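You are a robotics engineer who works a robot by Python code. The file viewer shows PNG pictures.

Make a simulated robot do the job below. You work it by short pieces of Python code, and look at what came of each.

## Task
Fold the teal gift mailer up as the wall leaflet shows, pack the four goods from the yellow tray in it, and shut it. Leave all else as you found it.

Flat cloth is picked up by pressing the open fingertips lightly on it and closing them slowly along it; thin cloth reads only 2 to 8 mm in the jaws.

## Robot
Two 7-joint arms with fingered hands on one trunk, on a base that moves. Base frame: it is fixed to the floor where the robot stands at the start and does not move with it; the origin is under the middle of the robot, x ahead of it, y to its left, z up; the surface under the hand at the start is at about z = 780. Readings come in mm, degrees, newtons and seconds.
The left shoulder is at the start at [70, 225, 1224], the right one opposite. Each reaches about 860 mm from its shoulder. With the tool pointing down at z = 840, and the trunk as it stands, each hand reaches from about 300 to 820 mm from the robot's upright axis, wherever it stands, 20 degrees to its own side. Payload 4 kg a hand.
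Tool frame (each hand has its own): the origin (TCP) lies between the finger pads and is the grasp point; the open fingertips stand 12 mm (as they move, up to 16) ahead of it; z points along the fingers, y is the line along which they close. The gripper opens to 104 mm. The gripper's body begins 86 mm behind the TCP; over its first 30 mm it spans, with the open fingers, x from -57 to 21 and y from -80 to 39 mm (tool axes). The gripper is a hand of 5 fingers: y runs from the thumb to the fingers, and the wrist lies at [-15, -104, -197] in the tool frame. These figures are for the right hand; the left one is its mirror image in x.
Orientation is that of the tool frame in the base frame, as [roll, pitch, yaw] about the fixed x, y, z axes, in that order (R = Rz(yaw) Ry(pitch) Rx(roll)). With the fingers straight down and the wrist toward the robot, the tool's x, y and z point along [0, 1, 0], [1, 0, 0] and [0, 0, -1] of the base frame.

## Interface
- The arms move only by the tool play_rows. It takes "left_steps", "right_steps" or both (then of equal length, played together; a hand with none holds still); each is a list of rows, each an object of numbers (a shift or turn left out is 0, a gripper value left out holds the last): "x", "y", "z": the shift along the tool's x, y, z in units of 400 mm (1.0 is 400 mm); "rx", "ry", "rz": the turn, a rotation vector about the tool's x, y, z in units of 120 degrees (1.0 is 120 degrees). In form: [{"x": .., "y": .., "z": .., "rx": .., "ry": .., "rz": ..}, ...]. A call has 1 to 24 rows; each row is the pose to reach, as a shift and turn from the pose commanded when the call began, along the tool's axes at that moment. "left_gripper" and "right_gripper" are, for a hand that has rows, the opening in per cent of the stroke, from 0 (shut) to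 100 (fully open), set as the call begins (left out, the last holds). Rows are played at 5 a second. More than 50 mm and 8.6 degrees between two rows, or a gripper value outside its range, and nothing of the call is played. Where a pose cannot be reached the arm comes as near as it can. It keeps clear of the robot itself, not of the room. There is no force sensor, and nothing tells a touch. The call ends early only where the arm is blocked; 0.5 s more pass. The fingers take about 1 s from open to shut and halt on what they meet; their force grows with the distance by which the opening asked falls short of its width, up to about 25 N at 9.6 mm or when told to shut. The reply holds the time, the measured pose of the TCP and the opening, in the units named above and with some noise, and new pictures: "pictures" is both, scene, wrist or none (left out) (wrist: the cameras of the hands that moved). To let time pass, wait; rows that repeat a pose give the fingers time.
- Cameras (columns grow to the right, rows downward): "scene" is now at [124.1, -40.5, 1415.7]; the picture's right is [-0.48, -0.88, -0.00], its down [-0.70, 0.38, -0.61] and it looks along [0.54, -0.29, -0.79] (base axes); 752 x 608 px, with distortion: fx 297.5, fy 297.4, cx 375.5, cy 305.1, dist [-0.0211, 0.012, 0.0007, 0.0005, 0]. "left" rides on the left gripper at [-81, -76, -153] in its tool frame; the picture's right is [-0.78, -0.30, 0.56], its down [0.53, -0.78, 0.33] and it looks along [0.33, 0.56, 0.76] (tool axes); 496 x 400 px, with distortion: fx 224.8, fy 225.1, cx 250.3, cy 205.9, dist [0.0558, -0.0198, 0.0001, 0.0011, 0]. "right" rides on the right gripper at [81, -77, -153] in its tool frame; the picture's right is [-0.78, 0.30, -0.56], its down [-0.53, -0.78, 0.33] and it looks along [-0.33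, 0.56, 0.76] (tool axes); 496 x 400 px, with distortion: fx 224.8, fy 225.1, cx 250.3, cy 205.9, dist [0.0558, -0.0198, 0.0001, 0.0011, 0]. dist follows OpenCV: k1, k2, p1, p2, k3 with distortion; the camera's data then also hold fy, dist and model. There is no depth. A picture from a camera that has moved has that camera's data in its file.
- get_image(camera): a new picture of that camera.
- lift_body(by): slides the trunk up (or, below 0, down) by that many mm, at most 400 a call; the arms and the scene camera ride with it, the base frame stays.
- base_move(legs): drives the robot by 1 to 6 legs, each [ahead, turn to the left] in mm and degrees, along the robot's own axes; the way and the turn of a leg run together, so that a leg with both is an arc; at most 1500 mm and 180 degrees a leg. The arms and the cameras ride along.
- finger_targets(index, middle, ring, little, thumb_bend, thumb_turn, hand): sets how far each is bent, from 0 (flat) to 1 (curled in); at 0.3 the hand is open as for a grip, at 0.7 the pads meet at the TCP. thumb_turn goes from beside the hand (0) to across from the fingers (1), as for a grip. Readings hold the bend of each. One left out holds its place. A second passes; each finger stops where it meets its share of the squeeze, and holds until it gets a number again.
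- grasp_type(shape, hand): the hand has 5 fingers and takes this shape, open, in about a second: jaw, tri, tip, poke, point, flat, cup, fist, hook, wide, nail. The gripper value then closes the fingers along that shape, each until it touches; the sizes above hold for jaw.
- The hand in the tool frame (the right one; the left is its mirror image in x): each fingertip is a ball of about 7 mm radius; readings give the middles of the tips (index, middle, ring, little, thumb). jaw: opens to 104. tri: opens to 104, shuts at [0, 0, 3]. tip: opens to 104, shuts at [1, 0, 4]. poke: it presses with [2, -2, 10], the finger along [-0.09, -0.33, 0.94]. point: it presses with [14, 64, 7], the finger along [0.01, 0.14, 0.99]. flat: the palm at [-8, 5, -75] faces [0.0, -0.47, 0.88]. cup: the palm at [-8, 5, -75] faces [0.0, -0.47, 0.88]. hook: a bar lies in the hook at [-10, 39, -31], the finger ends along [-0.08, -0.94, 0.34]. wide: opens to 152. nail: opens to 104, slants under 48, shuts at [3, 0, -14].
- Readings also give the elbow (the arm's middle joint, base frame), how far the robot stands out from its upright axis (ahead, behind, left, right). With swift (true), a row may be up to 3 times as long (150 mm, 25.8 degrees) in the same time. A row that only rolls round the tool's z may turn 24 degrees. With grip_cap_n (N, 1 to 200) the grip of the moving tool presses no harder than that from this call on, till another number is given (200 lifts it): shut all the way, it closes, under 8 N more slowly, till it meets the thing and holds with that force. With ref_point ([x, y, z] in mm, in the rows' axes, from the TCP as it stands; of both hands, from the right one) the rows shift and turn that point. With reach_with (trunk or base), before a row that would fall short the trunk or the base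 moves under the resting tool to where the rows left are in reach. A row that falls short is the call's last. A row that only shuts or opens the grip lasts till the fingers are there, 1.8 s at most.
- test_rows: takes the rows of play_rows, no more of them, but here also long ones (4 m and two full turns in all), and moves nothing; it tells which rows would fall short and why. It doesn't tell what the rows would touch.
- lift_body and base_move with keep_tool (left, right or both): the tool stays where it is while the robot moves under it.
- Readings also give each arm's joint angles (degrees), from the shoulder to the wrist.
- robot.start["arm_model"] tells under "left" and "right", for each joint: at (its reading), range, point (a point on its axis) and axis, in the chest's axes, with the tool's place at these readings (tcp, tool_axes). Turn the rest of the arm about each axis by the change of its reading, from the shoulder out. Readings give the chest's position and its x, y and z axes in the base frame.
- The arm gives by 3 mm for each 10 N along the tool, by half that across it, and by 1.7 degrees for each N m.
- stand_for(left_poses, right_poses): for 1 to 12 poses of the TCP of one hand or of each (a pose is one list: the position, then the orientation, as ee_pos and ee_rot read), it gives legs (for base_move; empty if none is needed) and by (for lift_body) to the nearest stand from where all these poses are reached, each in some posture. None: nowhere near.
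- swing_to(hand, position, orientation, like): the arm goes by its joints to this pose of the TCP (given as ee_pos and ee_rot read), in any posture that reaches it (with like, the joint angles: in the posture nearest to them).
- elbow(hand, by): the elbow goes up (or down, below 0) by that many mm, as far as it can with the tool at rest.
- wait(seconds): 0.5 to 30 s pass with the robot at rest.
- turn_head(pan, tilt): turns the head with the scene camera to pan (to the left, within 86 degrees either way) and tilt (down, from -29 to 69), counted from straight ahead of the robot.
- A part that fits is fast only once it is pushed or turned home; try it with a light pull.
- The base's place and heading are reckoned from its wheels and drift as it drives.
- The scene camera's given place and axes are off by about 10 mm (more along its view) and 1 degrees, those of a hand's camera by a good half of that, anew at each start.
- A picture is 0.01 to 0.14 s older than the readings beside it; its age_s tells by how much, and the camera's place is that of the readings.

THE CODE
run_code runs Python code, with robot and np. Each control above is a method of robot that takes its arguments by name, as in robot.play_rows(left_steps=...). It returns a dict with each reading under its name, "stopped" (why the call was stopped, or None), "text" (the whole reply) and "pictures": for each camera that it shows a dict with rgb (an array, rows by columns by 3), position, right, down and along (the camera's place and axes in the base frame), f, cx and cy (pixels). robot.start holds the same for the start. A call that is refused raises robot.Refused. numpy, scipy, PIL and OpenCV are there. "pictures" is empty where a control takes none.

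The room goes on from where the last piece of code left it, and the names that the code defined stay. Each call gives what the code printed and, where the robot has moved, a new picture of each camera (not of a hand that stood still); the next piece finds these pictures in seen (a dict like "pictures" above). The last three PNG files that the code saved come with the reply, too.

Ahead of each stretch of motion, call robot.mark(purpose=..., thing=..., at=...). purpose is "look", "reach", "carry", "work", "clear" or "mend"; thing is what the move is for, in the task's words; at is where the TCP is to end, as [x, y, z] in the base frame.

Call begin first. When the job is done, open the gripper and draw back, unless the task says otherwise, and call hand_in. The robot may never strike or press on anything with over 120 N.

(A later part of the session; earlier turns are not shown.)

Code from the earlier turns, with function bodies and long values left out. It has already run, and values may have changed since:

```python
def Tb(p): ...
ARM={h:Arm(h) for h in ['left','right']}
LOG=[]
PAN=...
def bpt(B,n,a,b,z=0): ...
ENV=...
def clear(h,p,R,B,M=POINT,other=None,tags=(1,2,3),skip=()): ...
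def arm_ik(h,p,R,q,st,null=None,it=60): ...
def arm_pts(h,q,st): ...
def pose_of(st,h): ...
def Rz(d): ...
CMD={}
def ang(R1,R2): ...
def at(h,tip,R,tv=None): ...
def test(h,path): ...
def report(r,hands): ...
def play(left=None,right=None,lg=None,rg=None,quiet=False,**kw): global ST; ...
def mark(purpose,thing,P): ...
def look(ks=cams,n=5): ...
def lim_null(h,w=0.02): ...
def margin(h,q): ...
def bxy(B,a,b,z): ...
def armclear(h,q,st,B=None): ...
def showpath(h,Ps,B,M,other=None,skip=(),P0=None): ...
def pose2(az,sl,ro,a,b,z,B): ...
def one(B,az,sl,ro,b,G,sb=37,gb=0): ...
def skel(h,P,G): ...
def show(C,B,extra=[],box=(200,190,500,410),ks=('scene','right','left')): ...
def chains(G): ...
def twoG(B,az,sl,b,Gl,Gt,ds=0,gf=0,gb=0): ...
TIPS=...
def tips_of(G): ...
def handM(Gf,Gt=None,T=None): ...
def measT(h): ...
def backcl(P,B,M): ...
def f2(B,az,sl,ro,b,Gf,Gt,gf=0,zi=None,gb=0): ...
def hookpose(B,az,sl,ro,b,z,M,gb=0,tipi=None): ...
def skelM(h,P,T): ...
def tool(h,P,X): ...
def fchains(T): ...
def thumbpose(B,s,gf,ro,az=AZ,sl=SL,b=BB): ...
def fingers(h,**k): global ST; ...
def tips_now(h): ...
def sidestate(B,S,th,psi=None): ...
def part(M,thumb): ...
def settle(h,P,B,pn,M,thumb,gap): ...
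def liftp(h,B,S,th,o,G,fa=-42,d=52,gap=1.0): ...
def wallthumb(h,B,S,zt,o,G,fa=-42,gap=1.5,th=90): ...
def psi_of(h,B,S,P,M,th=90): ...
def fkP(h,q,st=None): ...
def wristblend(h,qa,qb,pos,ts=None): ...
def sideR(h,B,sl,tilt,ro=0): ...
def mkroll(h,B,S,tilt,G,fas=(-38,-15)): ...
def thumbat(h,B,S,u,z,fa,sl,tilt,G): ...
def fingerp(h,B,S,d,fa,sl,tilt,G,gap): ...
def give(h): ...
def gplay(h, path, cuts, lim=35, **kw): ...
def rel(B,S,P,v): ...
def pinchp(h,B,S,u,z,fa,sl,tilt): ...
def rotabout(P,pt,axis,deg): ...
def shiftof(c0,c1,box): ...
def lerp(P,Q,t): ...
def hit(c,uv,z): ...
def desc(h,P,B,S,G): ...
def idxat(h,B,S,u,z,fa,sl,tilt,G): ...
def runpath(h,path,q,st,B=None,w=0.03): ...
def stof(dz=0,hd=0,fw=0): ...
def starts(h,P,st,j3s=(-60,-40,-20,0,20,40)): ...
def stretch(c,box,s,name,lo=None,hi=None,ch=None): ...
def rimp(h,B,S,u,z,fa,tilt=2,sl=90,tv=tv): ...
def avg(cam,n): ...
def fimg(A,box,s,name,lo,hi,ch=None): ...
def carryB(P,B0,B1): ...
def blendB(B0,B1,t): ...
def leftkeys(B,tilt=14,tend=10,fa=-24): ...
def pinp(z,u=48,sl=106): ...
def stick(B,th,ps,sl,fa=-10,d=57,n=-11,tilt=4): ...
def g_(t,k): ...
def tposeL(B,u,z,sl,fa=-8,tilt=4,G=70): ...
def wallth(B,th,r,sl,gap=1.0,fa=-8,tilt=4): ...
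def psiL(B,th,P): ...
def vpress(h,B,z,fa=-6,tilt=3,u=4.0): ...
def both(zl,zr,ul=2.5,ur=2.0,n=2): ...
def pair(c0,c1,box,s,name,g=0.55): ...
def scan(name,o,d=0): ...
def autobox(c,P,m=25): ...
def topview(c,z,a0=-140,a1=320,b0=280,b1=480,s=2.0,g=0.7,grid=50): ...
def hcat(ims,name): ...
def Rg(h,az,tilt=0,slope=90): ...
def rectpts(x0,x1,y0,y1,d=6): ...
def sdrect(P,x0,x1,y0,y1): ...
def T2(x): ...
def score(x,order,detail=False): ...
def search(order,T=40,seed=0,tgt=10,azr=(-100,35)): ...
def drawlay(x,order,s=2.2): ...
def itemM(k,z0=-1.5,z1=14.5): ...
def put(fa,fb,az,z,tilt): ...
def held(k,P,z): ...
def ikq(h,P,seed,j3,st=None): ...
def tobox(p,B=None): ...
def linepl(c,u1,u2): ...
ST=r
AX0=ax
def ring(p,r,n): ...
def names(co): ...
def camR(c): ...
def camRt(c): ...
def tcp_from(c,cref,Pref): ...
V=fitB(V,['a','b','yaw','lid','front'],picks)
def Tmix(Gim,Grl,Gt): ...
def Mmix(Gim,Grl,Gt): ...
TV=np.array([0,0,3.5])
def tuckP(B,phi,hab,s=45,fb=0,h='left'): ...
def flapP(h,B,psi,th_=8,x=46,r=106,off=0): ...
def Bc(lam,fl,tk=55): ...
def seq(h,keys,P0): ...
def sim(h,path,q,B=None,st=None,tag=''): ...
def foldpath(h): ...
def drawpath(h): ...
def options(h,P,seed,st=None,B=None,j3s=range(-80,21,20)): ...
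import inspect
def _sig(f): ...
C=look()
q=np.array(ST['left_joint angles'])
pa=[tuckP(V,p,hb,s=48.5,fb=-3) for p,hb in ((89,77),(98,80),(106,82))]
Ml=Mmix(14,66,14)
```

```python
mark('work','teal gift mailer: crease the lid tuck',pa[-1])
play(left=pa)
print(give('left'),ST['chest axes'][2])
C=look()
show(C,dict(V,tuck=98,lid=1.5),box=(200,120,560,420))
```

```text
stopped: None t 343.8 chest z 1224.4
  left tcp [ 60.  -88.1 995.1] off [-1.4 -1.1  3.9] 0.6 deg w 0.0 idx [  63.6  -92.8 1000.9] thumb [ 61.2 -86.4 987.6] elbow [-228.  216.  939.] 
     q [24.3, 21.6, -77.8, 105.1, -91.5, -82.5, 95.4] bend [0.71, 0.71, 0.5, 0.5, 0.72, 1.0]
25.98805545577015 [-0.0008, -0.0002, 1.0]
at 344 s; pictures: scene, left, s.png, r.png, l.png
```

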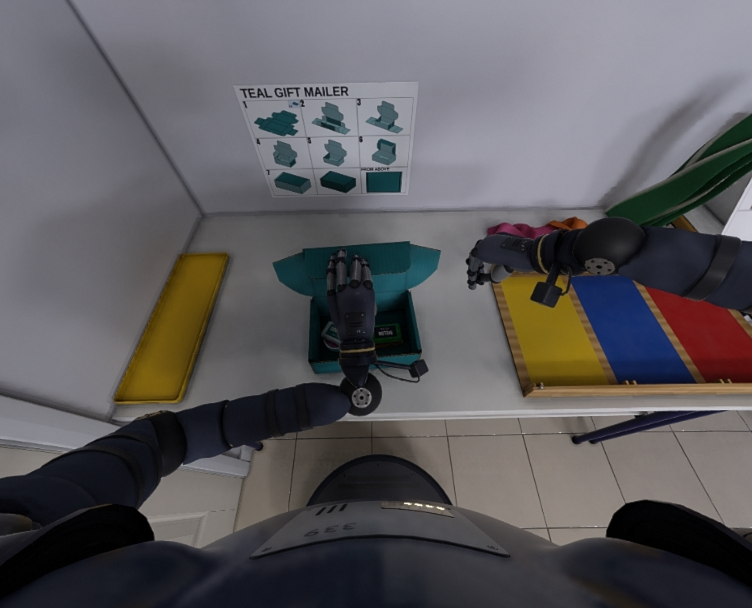

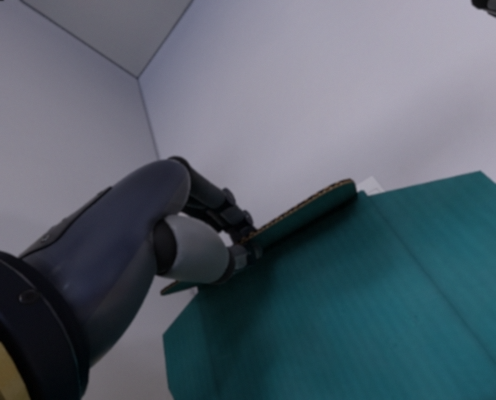

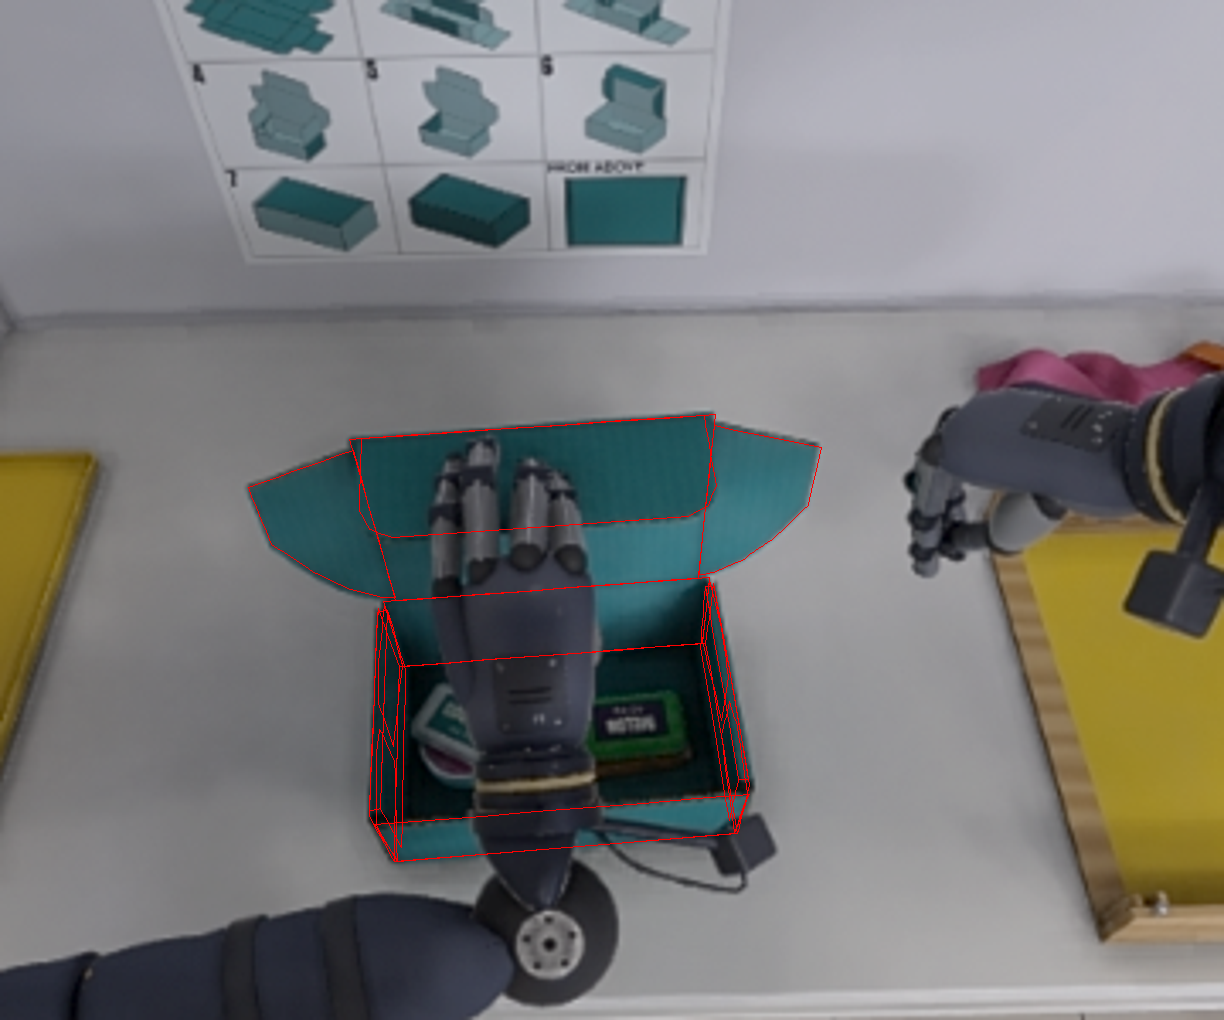

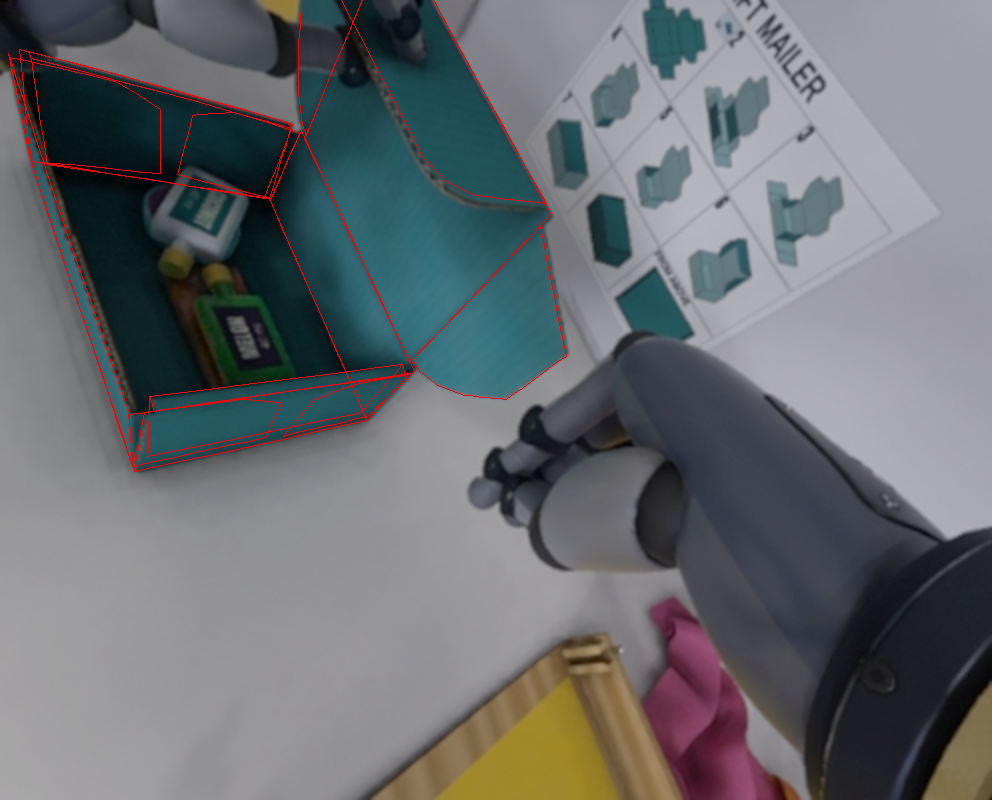

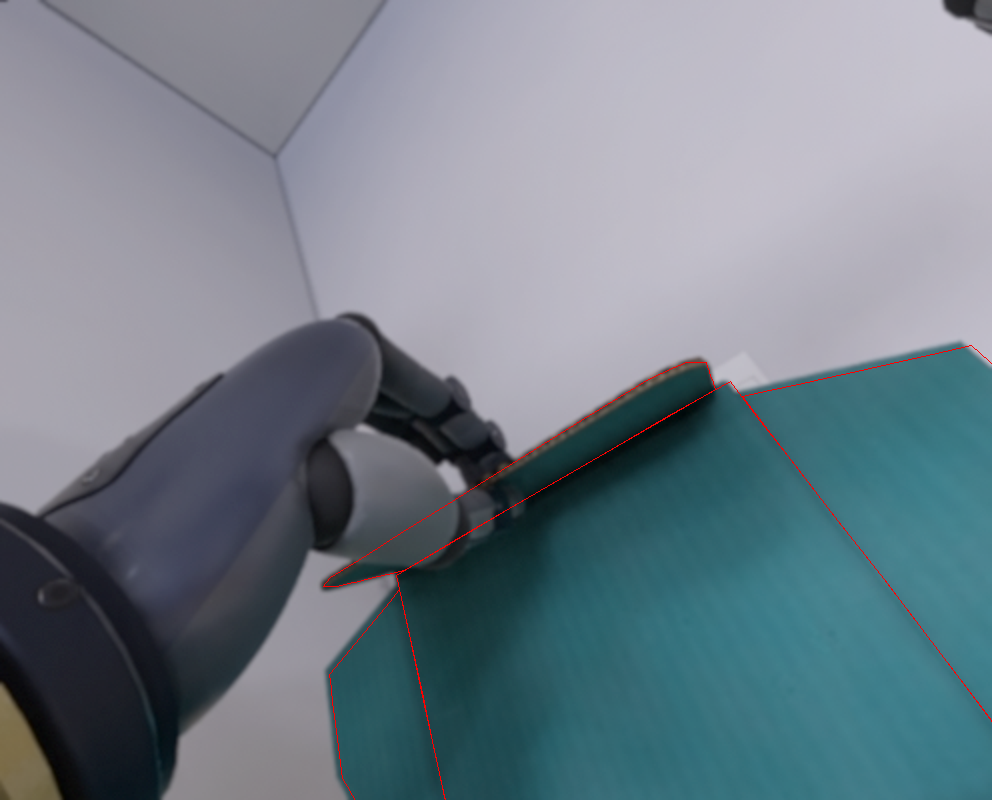

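```python
print(ARM['left'].rng.tolist()); print(ARM['right'].rng.tolist()); print({k:(np.round(v[0]).tolist(),np.round(v[1]).tolist()) for k,v in ENV.items()})
print({n:(PAN[n][1],PAN[n][2],np.round(PAN[n][3],1).tolist()) for n in ('lid','tuck','dustL')})
print(sorted(TIPS))
rng_=np.random.default_rng(0)
def allsol(h,P,st,n=60,B=None,mmin=5):
    out=[]
    rg=ARM[h].rng
    for k in range(n):
        q0=rg[:,0]+(rg[:,1]-rg[:,0])*rng_.uniform(0.1,0.9,7)
        q,e=arm_ik(h,*P,q0,st,it=60)
        if e>1: continue
        q,e=arm_ik(h,*P,q,st,null=lim_null(h,0.03),it=30)
        if e>1 or margin(h,q).min()<mmin: continue
        if all(np.abs(q-o).max()>25 for o in out): out.append(q)
    out.sort(key=lambda q:(q[5]>0,q[2]))
    for q in out: print('    ',q.round(),arm_pts(h,q,st)[1].round(),'m %.0f'%margin(h,q).min(),armclear(h,q,st,B))
    return out
stb=stof(fw=-100)
for h in ('left','right'):
    for (lam,fl,psi,th_) in ((-3,0,20,35),(50,98,62,12)):
        B_=Bc(lam,fl); P_=flapP(h,B_,psi,th_,r=108)
        print(h,lam,fl,psi,th_,P_[0].round()); allsol(h,P_,stb,40,B_)
```

```text
[[-66.0, 170.0], [-23.0, 147.0], [-147.0, 147.0], [2.0, 144.0], [-164.0, 164.0], [-115.0, 115.0], [-172.0, 172.0]]
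[[-66.0, 170.0], [-23.0, 147.0], [-147.0, 147.0], [2.0, 144.0], [-164.0, 164.0], [-115.0, 115.0], [-172.0, 172.0]]
{'table': ([-153, -2000, 755], [490.0, 450.0, 778.0]), 'wall': ([-2000, 445, 0], [600, 900, 2500]), 'bwall': ([484, -2000, 0], [900, 900, 2500]), 'tray': ([-122, 303, 700], [300, 443, 782]), 'handle': ([-430, 388, 995], [-265, 460, 1045]), 'rackF': ([-140, -1200, 700], [-100.0, -418.0, 839.0]), 'rackB': ([190, -1200, 700], [230.0, -418.0, 839.0]), 'rack0': ([-140, -1200, 700], [230.0, -418.0, 793.0]), 'trayR': ([-122, 299, 700], [300, 304, 790]), 'trayN': ([-122, 303, 700], [-115, 443, 790]), 'trayL': ([-122, 437, 700], [300, 443, 790])}
{'lid': ((149.7, 0), (0, -1, 0), [[149.7, -102.5], [296.5, -102.5], [296.5, 102.5], [149.7, 102.5]]), 'tuck': ((296.5, 0), (0, -1, 0), [[296.5, -96.0], [345.0, -96.0], [358.0, -90.0], [364.0, -78.0], [364.0, 78.0], [358.0, 90.0], [345.0, 96.0], [296.5, 96.0]]), 'dustL': ((0, 102.5), (1, 0, 0), [[153.0, 102.5], [155.0, 113.0], [165.0, 130.0], [185.0, 149.0], [215.0, 168.0], [265.0, 168.0], [288.0, 102.5]])}
[14, 55, 90, 118, 128, 166]
left -3 0 20 35 [ 96.  70. 964.]
     [ 73.  59. -96. 103.  13. -23. 140.] [-281.  386. 1167.] m 32 [(1, 'wall'), (58, 'handle')]
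     [ 19.   1.  13. 103.  31. -69.  34.] [-335.  121.  919.] m 24 [(21, 'torso'), (156, 'table')]
     [  48.   57.  -64.  103. -150.   29.  -70.] [-307.  379. 1100.] m 14 [(-2, 'handle'), (8, 'wall')]
     [  30.   48.  -37.  103. -142.   37.  -94.] [-330.  348. 1031.] m 22 [(-18, 'handle'), (39, 'wall')]
     [  17.   12.    3.  103. -144.   62. -135.] [-345.  183.  923.] m 20 [(44, 'torso'), (152, 'handle')]
left 50 98 62 12 [-20.   9. 889.]
     [  71.   23. -134.  111.  -14. -110. -143.] [-172.  227. 1110.] m 5 [(101, 'torso'), (107, 'tuck')]
     [  47.   35. -104.  111.  -36.  -99. -167.] [-256.  284. 1028.] m 5 [(47, 'handle'), (102, 'torso')]
     [ -2.  21. -43. 111. -63. -62. 163.] [-455.  220.  911.] m 9 [(46, 'torso'), (113, 'tuck')]
     [-17.  -5. -18. 111. -72. -32. 146.] [-540.   81.  905.] m 18 [(-48, 'torso'), (113, 'tuck')]
     [ 16.  33. -67. 111. 127.  80.  -6.] [-370.  275.  950.] m 33 [(63, 'handle'), (78, 'torso')]
right -3 0 20 35 [ 115. -232.  964.]
     [ 103.   37. -140.   95.  -31.  -21. -152.] [-202. -527. 1270.] m 7 [(123, 'torso'), (165, 'dustR')]
     [  78.   48. -102.   95.   19.  -18.  135.] [-241. -571. 1172.] m 37 [(130, 'torso'), (165, 'dustR')]
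     [ 62.  48. -79.  95.  36. -23. 106.] [-261. -571. 1118.] m 49 [(127, 'torso'), (165, 'dustR')]
     [ 27.  23. -20.  95.  43. -51.  55.] [-311. -461.  961.] m 46 [(73, 'torso'), (120, 'rackF')]
     [ 25.  -5.   9.  95.  31. -69.  28.] [-310. -313.  934.] m 18 [(16, 'torso'), (125, 'rackF')]
     [ 101.   38. -137.   95.  152.   20.   22.] [-205. -533. 1262.] m 10 [(124, 'torso'), (165, 'dustR')]
     [  58.   47.  -73.   95. -141.   25.  -80.] [-267. -568. 1102.] m 23 [(125, 'torso'), (165, 'dustR')]
     [  37.   38.  -42.   95. -134.   38. -106.] [-294. -529. 1020.] m 30 [(104, 'torso'), (151, 'rackF')]
     [  25.   11.   -7.   95. -141.   59. -137.] [-315. -400.  938.] m 23 [(48, 'torso'), (111, 'rackF')]
right 50 98 62 12 [  -8. -186.  889.]
     [  53.   30. -109.  107.  -34.  -93. -165.] [-237. -485. 1040.] m 7 [(98, 'torso'), (109, 'table')]
     [  4.  20. -48. 107. -60. -57. 161.] [-434. -434.  910.] m 11 [(45, 'torso'), (109, 'table')]
     [ 35.  32. -87. 107. 136.  83.   2.] [-302. -494.  986.] m 28 [(88, 'torso'), (109, 'table')]
     [  7.  23. -53. 107. 122.  61. -16.] [-418. -448.  917.] m 37 [(53, 'torso'), (109, 'table')]
at 344 s; pictures: none, as the robot has not moved
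```

```python
FK=[(-3,0,20,35),(-3,14,30,34),(-3,28,38,33),(-3,42,45,31),(-3,56,51,29),(-3,70,57,27),(-3,84,62,25),(0,100,66,22),(12,100,66,19),(25,100,65,16),(38,100,64,13),(50,97,62,11)]
def fpath(h,K=FK,**kw): return [flapP(h,Bc(l,f,51),ps,t,**kw) for l,f,ps,t in K]
for fw in (-60,-100,-140):
    stb=stof(fw=fw); print('== fw',fw)
    for h,seeds in (('left',[[19,1,13,103,31,-69,34],[22,25,-20,103,43,-51,55]]),('right',[[27,23,-20,95,43,-51,55],[25,5,0,95,35,-65,35]])):
        pa=fpath(h,r=108)
        for sd in seeds:
            try: q0=ikq(h,pa[0],sd,sd[2],stb)
            except AssertionError as e: print('no',e); continue
            print('  ',h,q0.round(),arm_pts(h,q0,stb)[1].round(),end=' -> ')
            sim(h,pa[1:],q0,Bc(50,97,51),stb)
def cornerP(h,lam,phi,s=40,uf=40,fb=0,off=8.5,G=None):
    # thumb on the tuck's outer face, finger tips on the lid top
    B_=Bc(lam,90,phi); th=bpt(B_,'tuck',296.5+s,fb,-off); fi=bpt(B_,'lid',296.5-uf,fb,-off)
    d=(fi-th)@Rz(V['yaw']); el=np.degrees(np.arctan2(d[2],d[0]))
    R=Rg(h,V['yaw'],0,90-el)
    return at(h,(th+fi)/2,R,np.array([0,0,3.])),float(np.linalg.norm(d))
stb=stof(fw=-100)
for lam,phi,s in ((50,51,30),(56,100,40),(66,95,36)):
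    P_,G_=cornerP('left',lam,phi,s); print('corner',lam,phi,P_[0].round(),tobox(P_[0]).round(),'G %.0f'%G_,'z',P_[1][:,2].round(2)); allsol('left',P_,stb,30,Bc(lam,90,phi))
for az,sl,tl in ((90,75,15),(60,75,15)):
    P_=at('right',bxy(V,92,-20,58),Rg('right',V['yaw']+az,tl,sl),TV); print('stop',az,P_[0].round(),P_[1][:,2].round(2)); allsol('right',P_,stb,30,Bc(55,90,90))
```

```text
== fw -60
   left [ 13.   1.  13. 111.  32. -71.  35.] [-329.  122.  907.] ->  11 rows end [-23.  -1. -21. 115. -79. -34. 154.] elbow [-535.  100.  914.] margin 10 (-80, 'torso') dq 13 min|j6| 34
   left [ 15.  41. -20. 111.  37. -45.  77.] [-333.  326.  986.] ->  11 rows end [-21.   4. -25. 115. -77. -40. 156.] elbow [-523.  129.  910.] margin 16 (-32, 'torso') dq 18 min|j6| 40
   right [ 22.  27. -20. 104.  41. -51.  61.] [-301. -481.  955.] ->  11 rows end [-18.   1. -26. 112. -73. -33. 150.] elbow [-513. -329.  905.] margin 17 (-42, 'torso') dq 17 min|j6| 33
   right [ 18.   5.   0. 104.  35. -66.  39.] [-307. -367.  918.] ->  11 rows end [-20.  -3. -24. 112. -73. -29. 148.] elbow [-521. -312.  908.] margin 11 (-73, 'torso') dq 13 min|j6| 29
== fw -100
   left [ 19.   0.  13. 103.  31. -69.  33.] [-335.  118.  919.] ->  11 rows end [-17.  -3. -19. 110. -74. -34. 150.] elbow [-538.   92.  904.] margin 10 (-68, 'torso') dq 13 min|j6| 34
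   left [ 21.  36. -20. 103.  40. -46.  70.] [-343.  302.  979.] ->  11 rows end [-15.   1. -23. 110. -73. -38. 152.] elbow [-529.  116.  901.] margin 19 (-24, 'torso') dq 18 min|j6| 38
   right [ 28.  23. -20.  95.  43. -51.  55.] [-311. -462.  962.] ->  11 rows end [-12.  -1. -24. 107. -68. -32. 146.] elbow [-517. -319.  898.] margin 16 (-32, 'torso') dq 18 min|j6| 32
   right [ 24.   4.   0.  95.  36. -64.  37.] [-315. -363.  932.] ->  11 rows end [-13.  -4. -22. 107. -68. -29. 143.] elbow [-523. -304.  900.] margin 11 (-54, 'torso') dq 13 min|j6| 29
== fw -140
   left [ 25.  -0.  13.  94.  30. -66.  31.] [-342.  117.  935.] ->  11 rows end [-10.  -4. -17. 105. -70. -33. 147.] elbow [-540.   86.  897.] margin 10 (-45, 'torso') dq 13 min|j6| 33
   left [ 27.  31. -20.  94.  42. -46.  63.] [-351.  279.  979.] ->  11 rows end [ -9.  -0. -21. 105. -69. -37. 150.] elbow [-532.  106.  895.] margin 18 (-17, 'torso') dq 19 min|j6| 37
   right [ 33.  20. -20.  85.  46. -49.  50.] [-320. -444.  974.] ->  11 rows end [ -6.  -3. -22. 101. -64. -31. 143.] elbow [-520. -311.  895.] margin 15 (-26, 'torso') dq 18 min|j6| 31
   right [ 31.   4.  -0.  85.  36. -61.  34.] [-323. -359.  951.] ->  11 rows end [ -6.  -5. -20. 101. -64. -28. 141.] elbow [-525. -298.  896.] margin 10 (-38, 'torso') dq 13 min|j6| 28
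corner 50 51 [ -8. -88. 943.] [-29.  -0. 165.] G 71 z [-0.31 -0.02 -0.95]
     [ 72.  21. -78.  96.  56. -92.  75.] [-159.  213. 1133.] m 23 [(100, 'torso'), (162, 'tuck')]
     [  70.   21.  -76.   96. -126.   93. -107.] [-162.  210. 1123.] m 22 [(99, 'torso'), (159, 'tuck')]
corner 56 100 [-15. -89. 915.] [-35.  -0. 137.] G 64 z [ 0.28  0.02 -0.96]
     [ 60.  24. -87. 114.   8. -94.  90.] [-191.  226. 1071.] m 21 [(96, 'torso'), (122, 'handle')]
     [ 29.  13. -54. 114. -14. -92.  57.] [-291.  172.  947.] m 23 [(51, 'torso'), (153, 'lid')]
     [ 10.  -8. -32. 114. -30. -81.  29.] [-388.   60.  907.] m 15 [(-14, 'torso'), (155, 'lid')]
     [  90.   18. -118.  114. -154.   85.  -62.] [-140.  193. 1214.] m 10 [(100, 'torso'), (155, 'lid')]
corner 66 95 [-24. -89. 897.] [-45.   0. 118.] G 64 z [ 0.36  0.02 -0.93]
     [ 25.  15. -57. 114. -22. -88.  60.] [-314.  180.  936.] m 27 [(49, 'torso'), (156, 'lid')]
     [  4.  -7. -34. 114. -36. -72.  32.] [-424.   64.  900.] m 16 [(-30, 'torso'), (156, 'lid')]
     [  97.    7. -134.  114. -154.   84.  -43.] [-133.  136. 1254.] m 10 [(85, 'torso'), (156, 'lid')]
     [   8.   -1.  -38.  114.  147.   76. -141.] [-400.   97.  900.] m 17 [(-1, 'torso'), (156, 'lid')]
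stop 90 [ 113. -102.  840.] [ 0.24  0.27 -0.93]
     [  86.    6. -142.   48. -154.  -39. -128.] [-140. -362. 1185.] m 5 [(77, 'dustR'), (77, 'lid')]
     [ 57.  12. -62.  48. 104. -53. -89.] [-188. -391. 1056.] m 35 [(74, 'dustR'), (74, 'lid')]
     [  45.  -15.   14.   48.   33.  -82. -101.] [-225. -258. 1013.] m 8 [(24, 'torso'), (41, 'lid')]
     [  82.   10. -127.   48.    4.   37.   62.] [-145. -382. 1164.] m 20 [(77, 'dustR'), (77, 'lid')]
     [ 66.  15. -85.  48. -52.  45.  86.] [-171. -403. 1093.] m 38 [(77, 'dustR'), (77, 'lid')]
     [  45.   -6.   -6.   48. -129.   76.   86.] [-222. -299. 1006.] m 17 [(37, 'torso'), (48, 'lid')]
stop 60 [ 112. -101.  840.] [ 0.34  0.11 -0.93]
     [  79.   19. -114.   72.   51.   -8.   22.] [-158. -430. 1154.] m 33 [(24, 'lid'), (27, 'dustR')]
     [ 63.  22. -87.  72.  62. -22. -11.] [-188. -443. 1083.] m 45 [(24, 'lid'), (27, 'dustR')]
     [ 44.  15. -53.  72.  53. -40. -32.] [-234. -409. 1001.] m 38 [(24, 'lid'), (27, 'dustR')]
     [ 31.  -3. -19.  72.  37. -56. -54.] [-280. -314.  953.] m 20 [(19, 'lid'), (23, 'tuck')]
     [  81.   18. -118.   72. -140.    7. -144.] [-155. -425. 1165.] m 24 [(24, 'lid'), (27, 'dustR')]
     [  51.   19.  -66.   72. -122.   33.  156.] [-216. -429. 1031.] m 16 [(24, 'lid'), (27, 'dustR')]
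     [  34.    3.  -28.   72. -138.   52.  132.] [-269. -347.  960.] m 26 [(22, 'lid'), (26, 'dustR')]
at 344 s; pictures: none, as the robot has not moved
```

```python
def best_post(h,P,st,seed,B=None,j3s=range(-90,11,10),cl=30):
    best=None
    for j3 in j3s:
        try: q=ikq(h,P,seed,j3,st)
        except AssertionError: continue
        c=armclear(h,q,st,B)[0]
        m=margin(h,q).min()
        if c[0]>=cl and (best is None or m>best[0]): best=(m,q,c)
    return best
for dz in (60,0,-100,-200):
    for fw in (-60,-140,-220):
        stb=stof(dz=dz,fw=fw); row=[]
        for (l,f,ps,t),seed in (((-3,0,20,35),[19,20,-5,103,35,-55,50]),((0,100,66,22),[10,20,-40,105,-50,-60,150]),((50,97,62,11),[-2,21,-43,111,-63,-62,163])):
            B_=Bc(l,f,51); b=best_post('left',flapP('left',B_,ps,t,r=108),stb,seed,B_,j3s=range(-70,21,10))
            row.append('none' if b is None else 'm%.0f %s'%(b[0],b[1].round().astype(int).tolist()))
        print(dz,fw,row)
```

```text
60 -60 ['m39 [8, 27, -10, 105, 38, -44, 58]', 'm29 [3, 16, -40, 113, -51, -70, 143]', 'none']
60 -140 ['m57 [50, 49, -70, 87, 26, -19, 110]', 'm27 [16, 14, -40, 99, -44, -67, 145]', 'none']
60 -220 ['m60 [56, 37, -70, 65, 60, -15, 75]', 'm25 [27, 11, -40, 82, -40, -61, 147]', 'none']
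0 -60 ['m33 [12, 31, -10, 111, 38, -52, 65]', 'm23 [16, 24, -50, 121, -40, -86, 144]', 'm4 [-4, 26, -50, 115, -66, -69, 168]']
0 -140 ['m50 [27, 31, -20, 94, 42, -46, 63]', 'm34 [20, 15, -40, 107, -38, -75, 138]', 'm10 [2, 18, -40, 105, -62, -57, 162]']
0 -220 ['m64 [61, 41, -70, 72, 57, -22, 81]', 'm32 [31, 12, -40, 90, -34, -68, 140]', 'm9 [14, 15, -40, 91, -57, -54, 163]']
-100 -60 ['m26 [24, 35, -10, 118, 42, -66, 73]', 'm14 [30, 23, -50, 130, -30, -101, 134]', 'm13 [12, 33, -60, 131, -53, -86, 157]']
-100 -140 ['m44 [37, 34, -20, 100, 44, -59, 70]', 'm28 [24, 6, -30, 116, -35, -82, 117]', 'm24 [8, 20, -40, 120, -49, -68, 145]']
-100 -220 ['m59 [55, 36, -40, 79, 54, -45, 69]', 'm35 [40, 14, -40, 99, -24, -80, 132]', 'm32 [14, 9, -30, 106, -46, -57, 139]']
-200 -60 ['m26 [43, 47, -20, 118, 51, -71, 86]', 'none', 'm1 [37, 35, -70, 143, -36, -108, 152]']
-200 -140 ['m44 [54, 42, -30, 100, 52, -64, 80]', 'm19 [39, 5, -30, 119, -28, -96, 111]', 'm14 [38, 33, -60, 130, -28, -95, 152]']
-200 -220 ['m59 [66, 36, -40, 79, 57, -56, 71]', 'm28 [47, 6, -30, 101, -23, -87, 116]', 'm29 [30, 19, -40, 115, -31, -77, 137]']
at 344 s; pictures: none, as the robot has not moved
```

```python
print('start axis in table frame',Tb([0,0,0]).round(),'now',AX0)
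import re
xs=[re.search(r'robot x, y, heading[^\[]*\[([^\]]*)\]',t) for t in LOG]
xs=np.array([[float(v) for v in m.group(1).split(',')] for m in xs if m]); 
if len(xs): print('a range',np.array([Tb([x,y,0])[0] for x,y,_ in xs]).min())
for dz,fw in ((0,-115),(-80,-115),(-80,-150)):
    stb=stof(dz=dz,fw=fw); print('=====',dz,fw)
    for h in ('left','right'):
        row=[]
        for (l,f,ps,t),seed in (((-3,0,20,35),[19,20,-5,103,35,-55,50]),((0,100,64,22),[10,20,-40,105,-50,-60,150]),((50,97,62,11),[-2,21,-43,111,-63,-62,163]),((50,97,55,11),[-2,21,-43,111,-63,-62,163])):
            B_=Bc(l,f,51); b=best_post(h,flapP(h,B_,ps,t,r=108),stb,seed,B_,j3s=range(-70,21,5))
            row.append('none' if b is None else 'm%.0f %s'%(b[0],b[1].round().astype(int).tolist()))
        print(h,row)
    row=[]
    for lam,phi,s in ((50,51,30),(56,100,40),(66,95,36)):
        P_,G_=cornerP('left',lam,phi,s); b=best_post('left',P_,stb,[50,20,-70,110,10,-90,70],Bc(lam,90,phi),j3s=range(-100,-29,10))
        row.append('none' if b is None else 'm%.0f %s'%(b[0],b[1].round().astype(int).tolist()))
    print('corner',row); row=[]
    for az,sl,tl in ((90,65,15),(70,65,15),(60,60,10)):
        P_=at('right',bxy(V,92,-20,58),Rg('right',V['yaw']+az,tl,sl),TV); b=best_post('right',P_,stb,[44,15,-53,72,53,-40,-32],Bc(55,90,90),j3s=range(-90,-9,10),cl=15)
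        row.append('none' if b is None else 'm%.0f %s'%(b[0],b[1].round().astype(int).tolist()))
    print('stop',row)
```

```text
start axis in table frame [-614.   45.    0.] now [-430.86 -109.45]
a range -549.2331218468313
===== 0 -115
left ['m44 [24, 34, -20, 100, 41, -46, 67]', 'm32 [16, 17, -40, 112, -38, -75, 137]', 'm12 [-5, 14, -35, 108, -66, -53, 160]', 'm16 [-8, 15, -30, 110, -62, -42, 156]']
right ['m53 [57, 45, -70, 91, 44, -25, 93]', 'm37 [21, 14, -45, 107, -35, -70, 135]', 'm14 [0, 14, -40, 105, -62, -49, 158]', 'm19 [-2, 15, -35, 106, -57, -38, 153]']
corner ['m39 [89, 21, -100, 92, 70, -76, 80]', 'm26 [73, 23, -100, 111, 17, -89, 101]', 'm31 [21, 10, -50, 112, -24, -84, 54]']
stop ['m31 [58, 8, -60, 33, 120, -57, -106]', 'm42 [54, 19, -70, 60, 109, -26, -75]', 'm44 [51, 21, -70, 64, 110, -18, -68]']
===== -80 -115
left ['m39 [32, 37, -20, 105, 43, -56, 73]', 'm24 [29, 22, -45, 120, -27, -89, 134]', 'm23 [2, 20, -40, 121, -54, -66, 148]', 'm21 [3, 26, -40, 123, -47, -61, 149]']
right ['m48 [66, 48, -70, 96, 52, -33, 93]', 'm29 [34, 18, -50, 115, -24, -84, 134]', 'm27 [4, 15, -40, 117, -50, -58, 143]', 'm25 [5, 21, -40, 119, -42, -52, 142]']
corner ['m36 [100, 21, -100, 93, 80, -79, 78]', 'm24 [87, 23, -100, 116, 30, -91, 102]', 'm19 [81, 23, -100, 119, 19, -96, 103]']
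stop ['m39 [65, 17, -70, 50, 125, -52, -92]', 'm49 [65, 26, -80, 71, 106, -24, -56]', 'm51 [69, 28, -90, 75, 109, -10, -46]']
===== -80 -150
left ['m47 [38, 36, -25, 97, 45, -53, 71]', 'm31 [30, 17, -40, 113, -28, -83, 130]', 'm27 [4, 15, -35, 116, -52, -61, 145]', 'm27 [5, 21, -35, 117, -44, -55, 144]']
right ['m57 [67, 43, -70, 87, 58, -32, 84]', 'm36 [34, 14, -45, 108, -24, -78, 130]', 'm28 [10, 15, -40, 112, -47, -57, 144]', 'm31 [7, 16, -35, 113, -39, -47, 137]']
corner ['m38 [99, 18, -100, 84, 81, -77, 72]', 'm29 [88, 23, -100, 110, 31, -86, 99]', 'm25 [82, 23, -100, 112, 21, -90, 101]']
stop ['m26 [64, 3, -40, 28, 100, -67, -98]', 'm43 [67, 20, -80, 59, 118, -27, -70]', 'm45 [65, 22, -80, 64, 115, -19, -60]']
at 344 s; pictures: none, as the robot has not moved
```

```python
rel=[tuckP(V,p,hb,s=s_,fb=-3) for p,hb,s_ in ((96,80,48.5),(82,76,50),(68,72,54),(58,70,66),(54,70,90))]
M52=handM(66)
showpath('left',rel,[dict(V,tuck=t,lid=1) for t in (80,58,52,51,51)],[handM(g) for g in (30,55,66,66,66)])
sim('left',rel,ST['left_joint angles'],dict(V,tuck=51))
Vt=dict(V,tuck=51,lid=0)
for d in ((-40,0),(-80,0),(-150,0),(-150,-80)):
    sh=np.array([d[0],0,d[1]])
    print(d,clear('left',rel[-1][0]+sh,rel[-1][1],Vt,M52,tags=(0,1,2,3)),clear('right',CMD['right'][0]+sh,CMD['right'][1],Vt,handM(14),tags=(0,1,2,3)))
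stb=stof(dz=-80,fw=-150)
print(armclear('left',np.array(ST['left_joint angles']),stb,Vt),armclear('right',np.array(ST['right_joint angles']),stb,Vt))
```

```text
0 [  60.  -87. 1000.] d 9 2.0 [(-5.6, 'tuck', 0), (36.6, 'lid', 0)]
   1 [  60.  -87. 1012.] d 12 4.0 [(-4.3, 'tuck', 0), (44.5, 'lid', 0)]
   2 [  61.  -87. 1026.] d 14 4.0 [(9.3, 'tuck', 0), (47.8, 'lid', 0)]
   3 [  56.  -87. 1041.] d 16 2.0 [(18.3, 'tuck', 0), (54.7, 'lid', 0)]
   4 [  41.  -88. 1060.] d 25 0.0 [(24.9, 'tuck', 0), (74.3, 'lid', 0)]
 5 rows end [ 18.  18. -66. 125. -77. -75.  70.] elbow [-256.  194.  922.] margin 19 (47, 'torso') dq 7 min|j6| 75
(-40, 0) [(55.3, 'tuck', 0), (115.2, 'lid', 0), (151.7, 'dustL', 0)] [(82.7, 'dustR', 1), (113.4, 'tuck', 1), (120.4, 'lid', 1)]
(-80, 0) [(88.8, 'tuck', 0), (154.3, 'lid', 0), (164.7, 'front', 1)] [(115.7, 'dustR', 1), (127.3, 'outR', 0), (127.3, 'rimR', 0)]
(-150, 0) [(154.6, 'tuck', 0), (176.2, 'front', 0), (202.0, 'inL', 0)] [(137.8, 'front', 0), (138.1, 'outR', 0), (139.5, 'earFR', 0)]
(-150, -80) [(103.4, 'front', 0), (143.8, 'inL', 0), (143.8, 'rimL', 0)] [(84.8, 'table', 0), (94.4, 'outR', 1), (94.6, 'front', 1)]
[(61, 'torso'), (111, 'table')] [(144, 'torso'), (174, 'rackF')]
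at 344 s; pictures: none, as the robot has not moved
```

```python
mark('clear','teal gift mailer: lid tuck',rel[-1])
play(left=rel,lg=34)
C=look()
show(C,dict(V,tuck=51,lid=0),box=(200,120,560,420))
```

```text
stopped: None t 345.3 chest z 1223.1
  left tcp [  40.1  -89.  1060.6] off [-0.5 -0.7  0.5] 0.3 deg w 52.6 idx [  55.2  -94.9 1089.9] thumb [  30.5  -89.3 1027.1] elbow [-224.  206.  937.] 
     q [24.5, 20.0, -72.6, 125.2, -73.7, -82.0, 70.7] bend [0.5, 0.51, 0.37, 0.39, 0.5, 1.0]
at 345 s; pictures: scene, left, s.png, r.png, l.png
```

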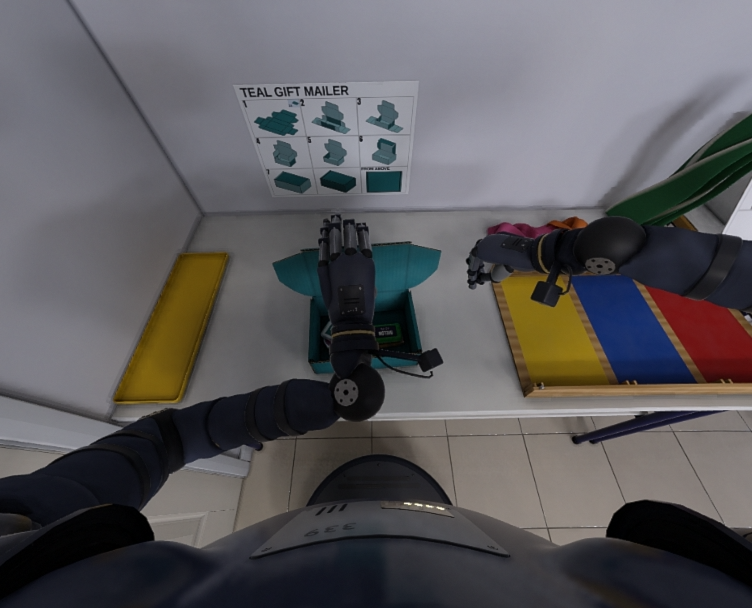

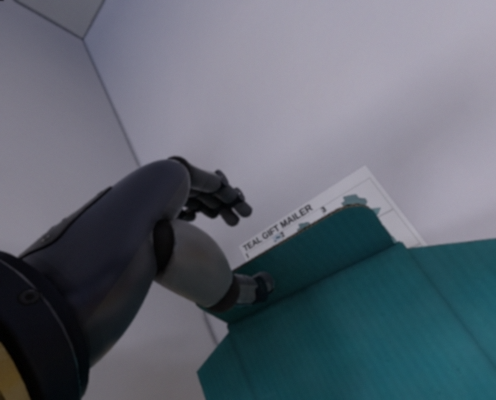

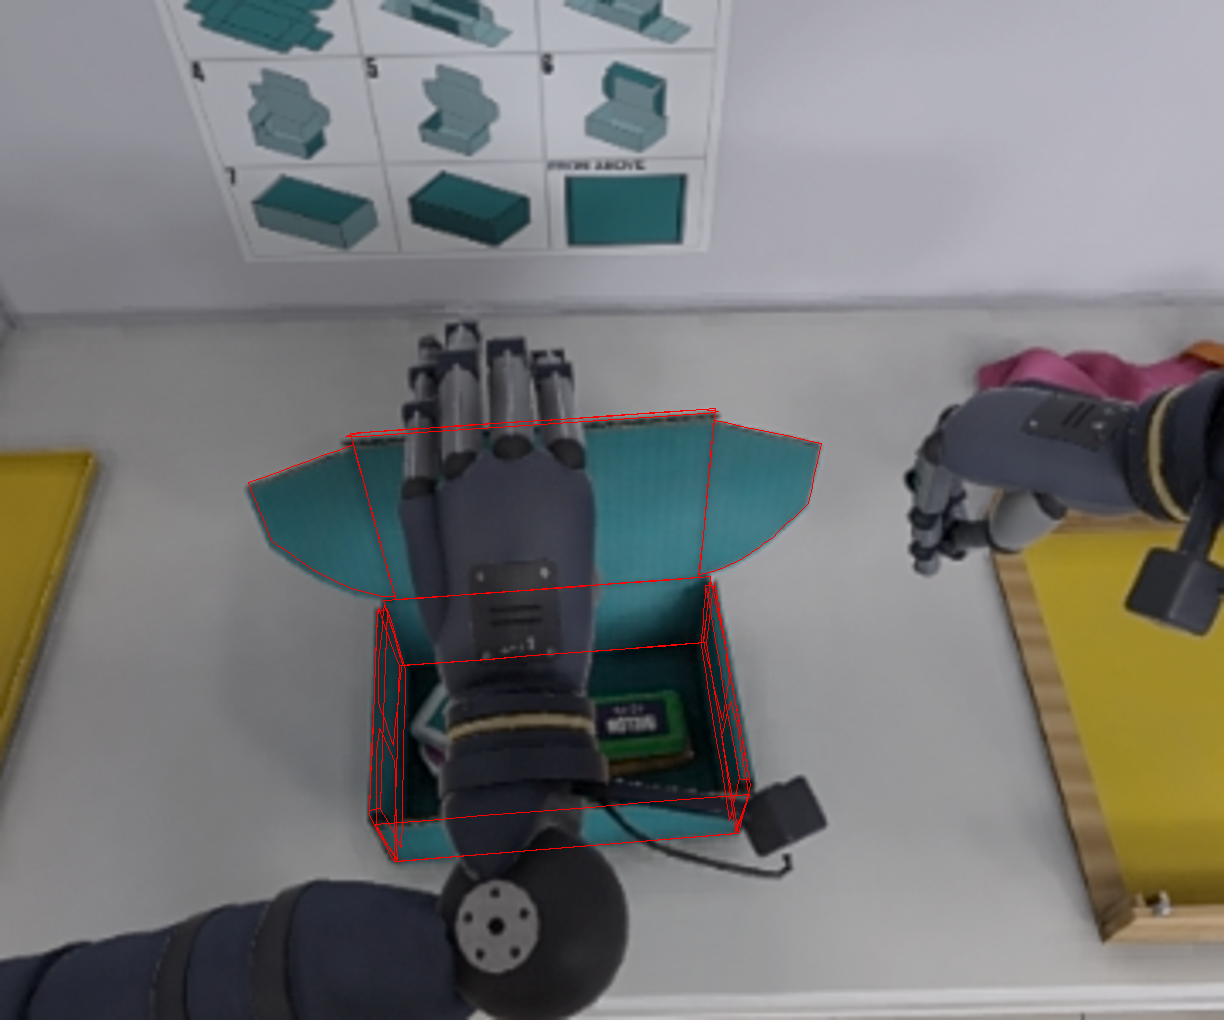

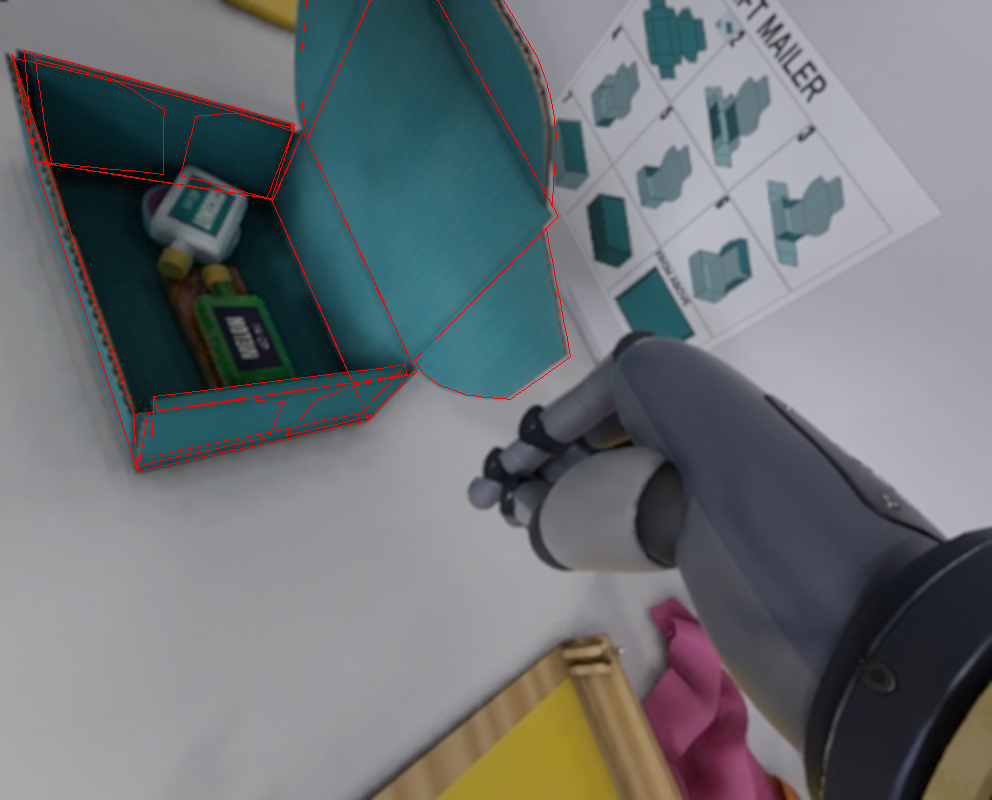

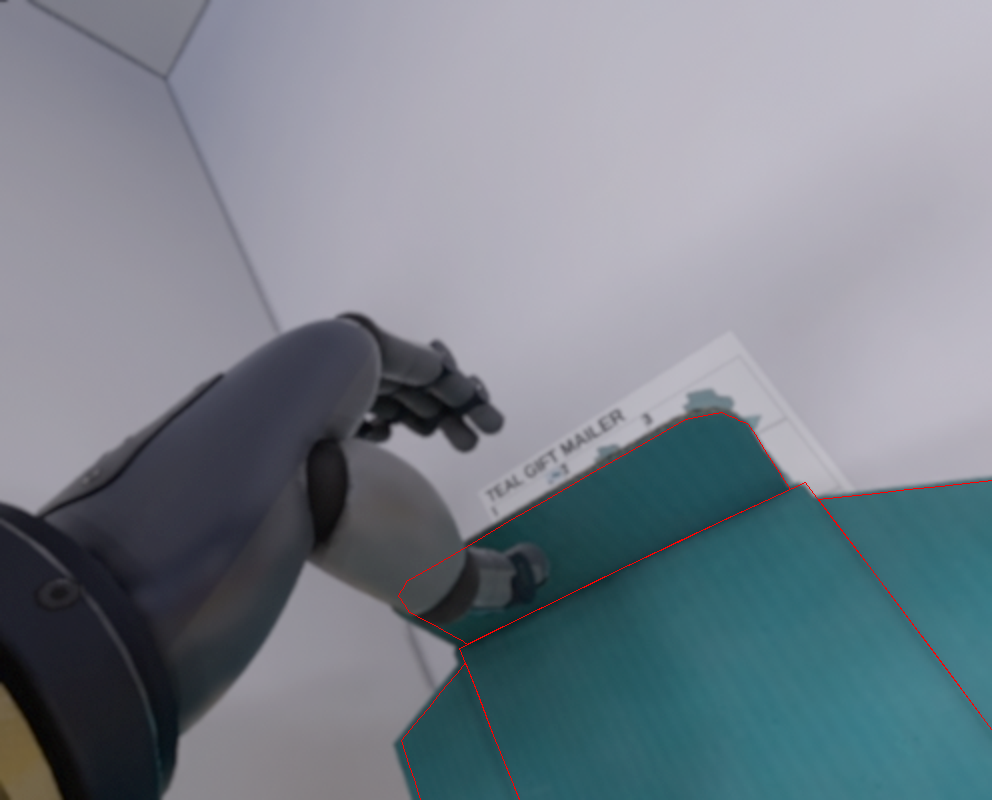

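```python
V['tuck']=52
mark('reach','teal gift mailer: dust flaps of the lid',CMD['left'][0]+np.array([-150,0,-80]))
r=robot.base_move(legs=[[-150,0]]); ST=r; LOG.append(r['text']); print(r['stopped'],r['robot x, y, heading'])
if not r['stopped']:
    r=robot.lift_body(by=-80); ST=r; LOG.append(r['text']); print(r['stopped'],r['chest position'])
AX0=Tb([*ST['robot x, y, heading'][:2],0])[:2]
for h in ('left','right'): CMD[h]=pose_of(ST,h)
report(ST,['left','right']); print(AX0)
C=look()
show(C,V,box=(230,130,520,350))
```

```text
None [-33.0, -151.8, -23.4]
None [-32.1, -154.6, 1142.7]
stopped: None t 348.6 chest z 1142.7
  left tcp [-110.2  -87.7  981.2] off [0. 0. 0.] 0.0 deg w 51.9 idx [ -95.2  -93.6 1010.5] thumb [-118.7  -87.7  949.6] elbow [-372.  209.  858.] 
     q [24.6, 20.0, -72.6, 125.1, -73.7, -82.0, 70.7] bend [0.5, 0.51, 0.5, 0.5, 0.5, 1.0]
  right tcp [-106.5 -307.2  876.2] off [0. 0. 0.] 0.0 deg w 0.1 idx [-110.8 -302.3  872.9] thumb [-100.4 -302.4  880.2] elbow [-386. -637. 1127.] 
     q [84.1, 69.1, -100.1, 121.5, 69.8, -33.6, 13.7] bend [0.71, 0.72, 0.71, 0.45, 0.76, 1.0]
[-586.2  -107.53]
at 349 s; pictures: scene, right, left, s.png, r.png, l.png
```

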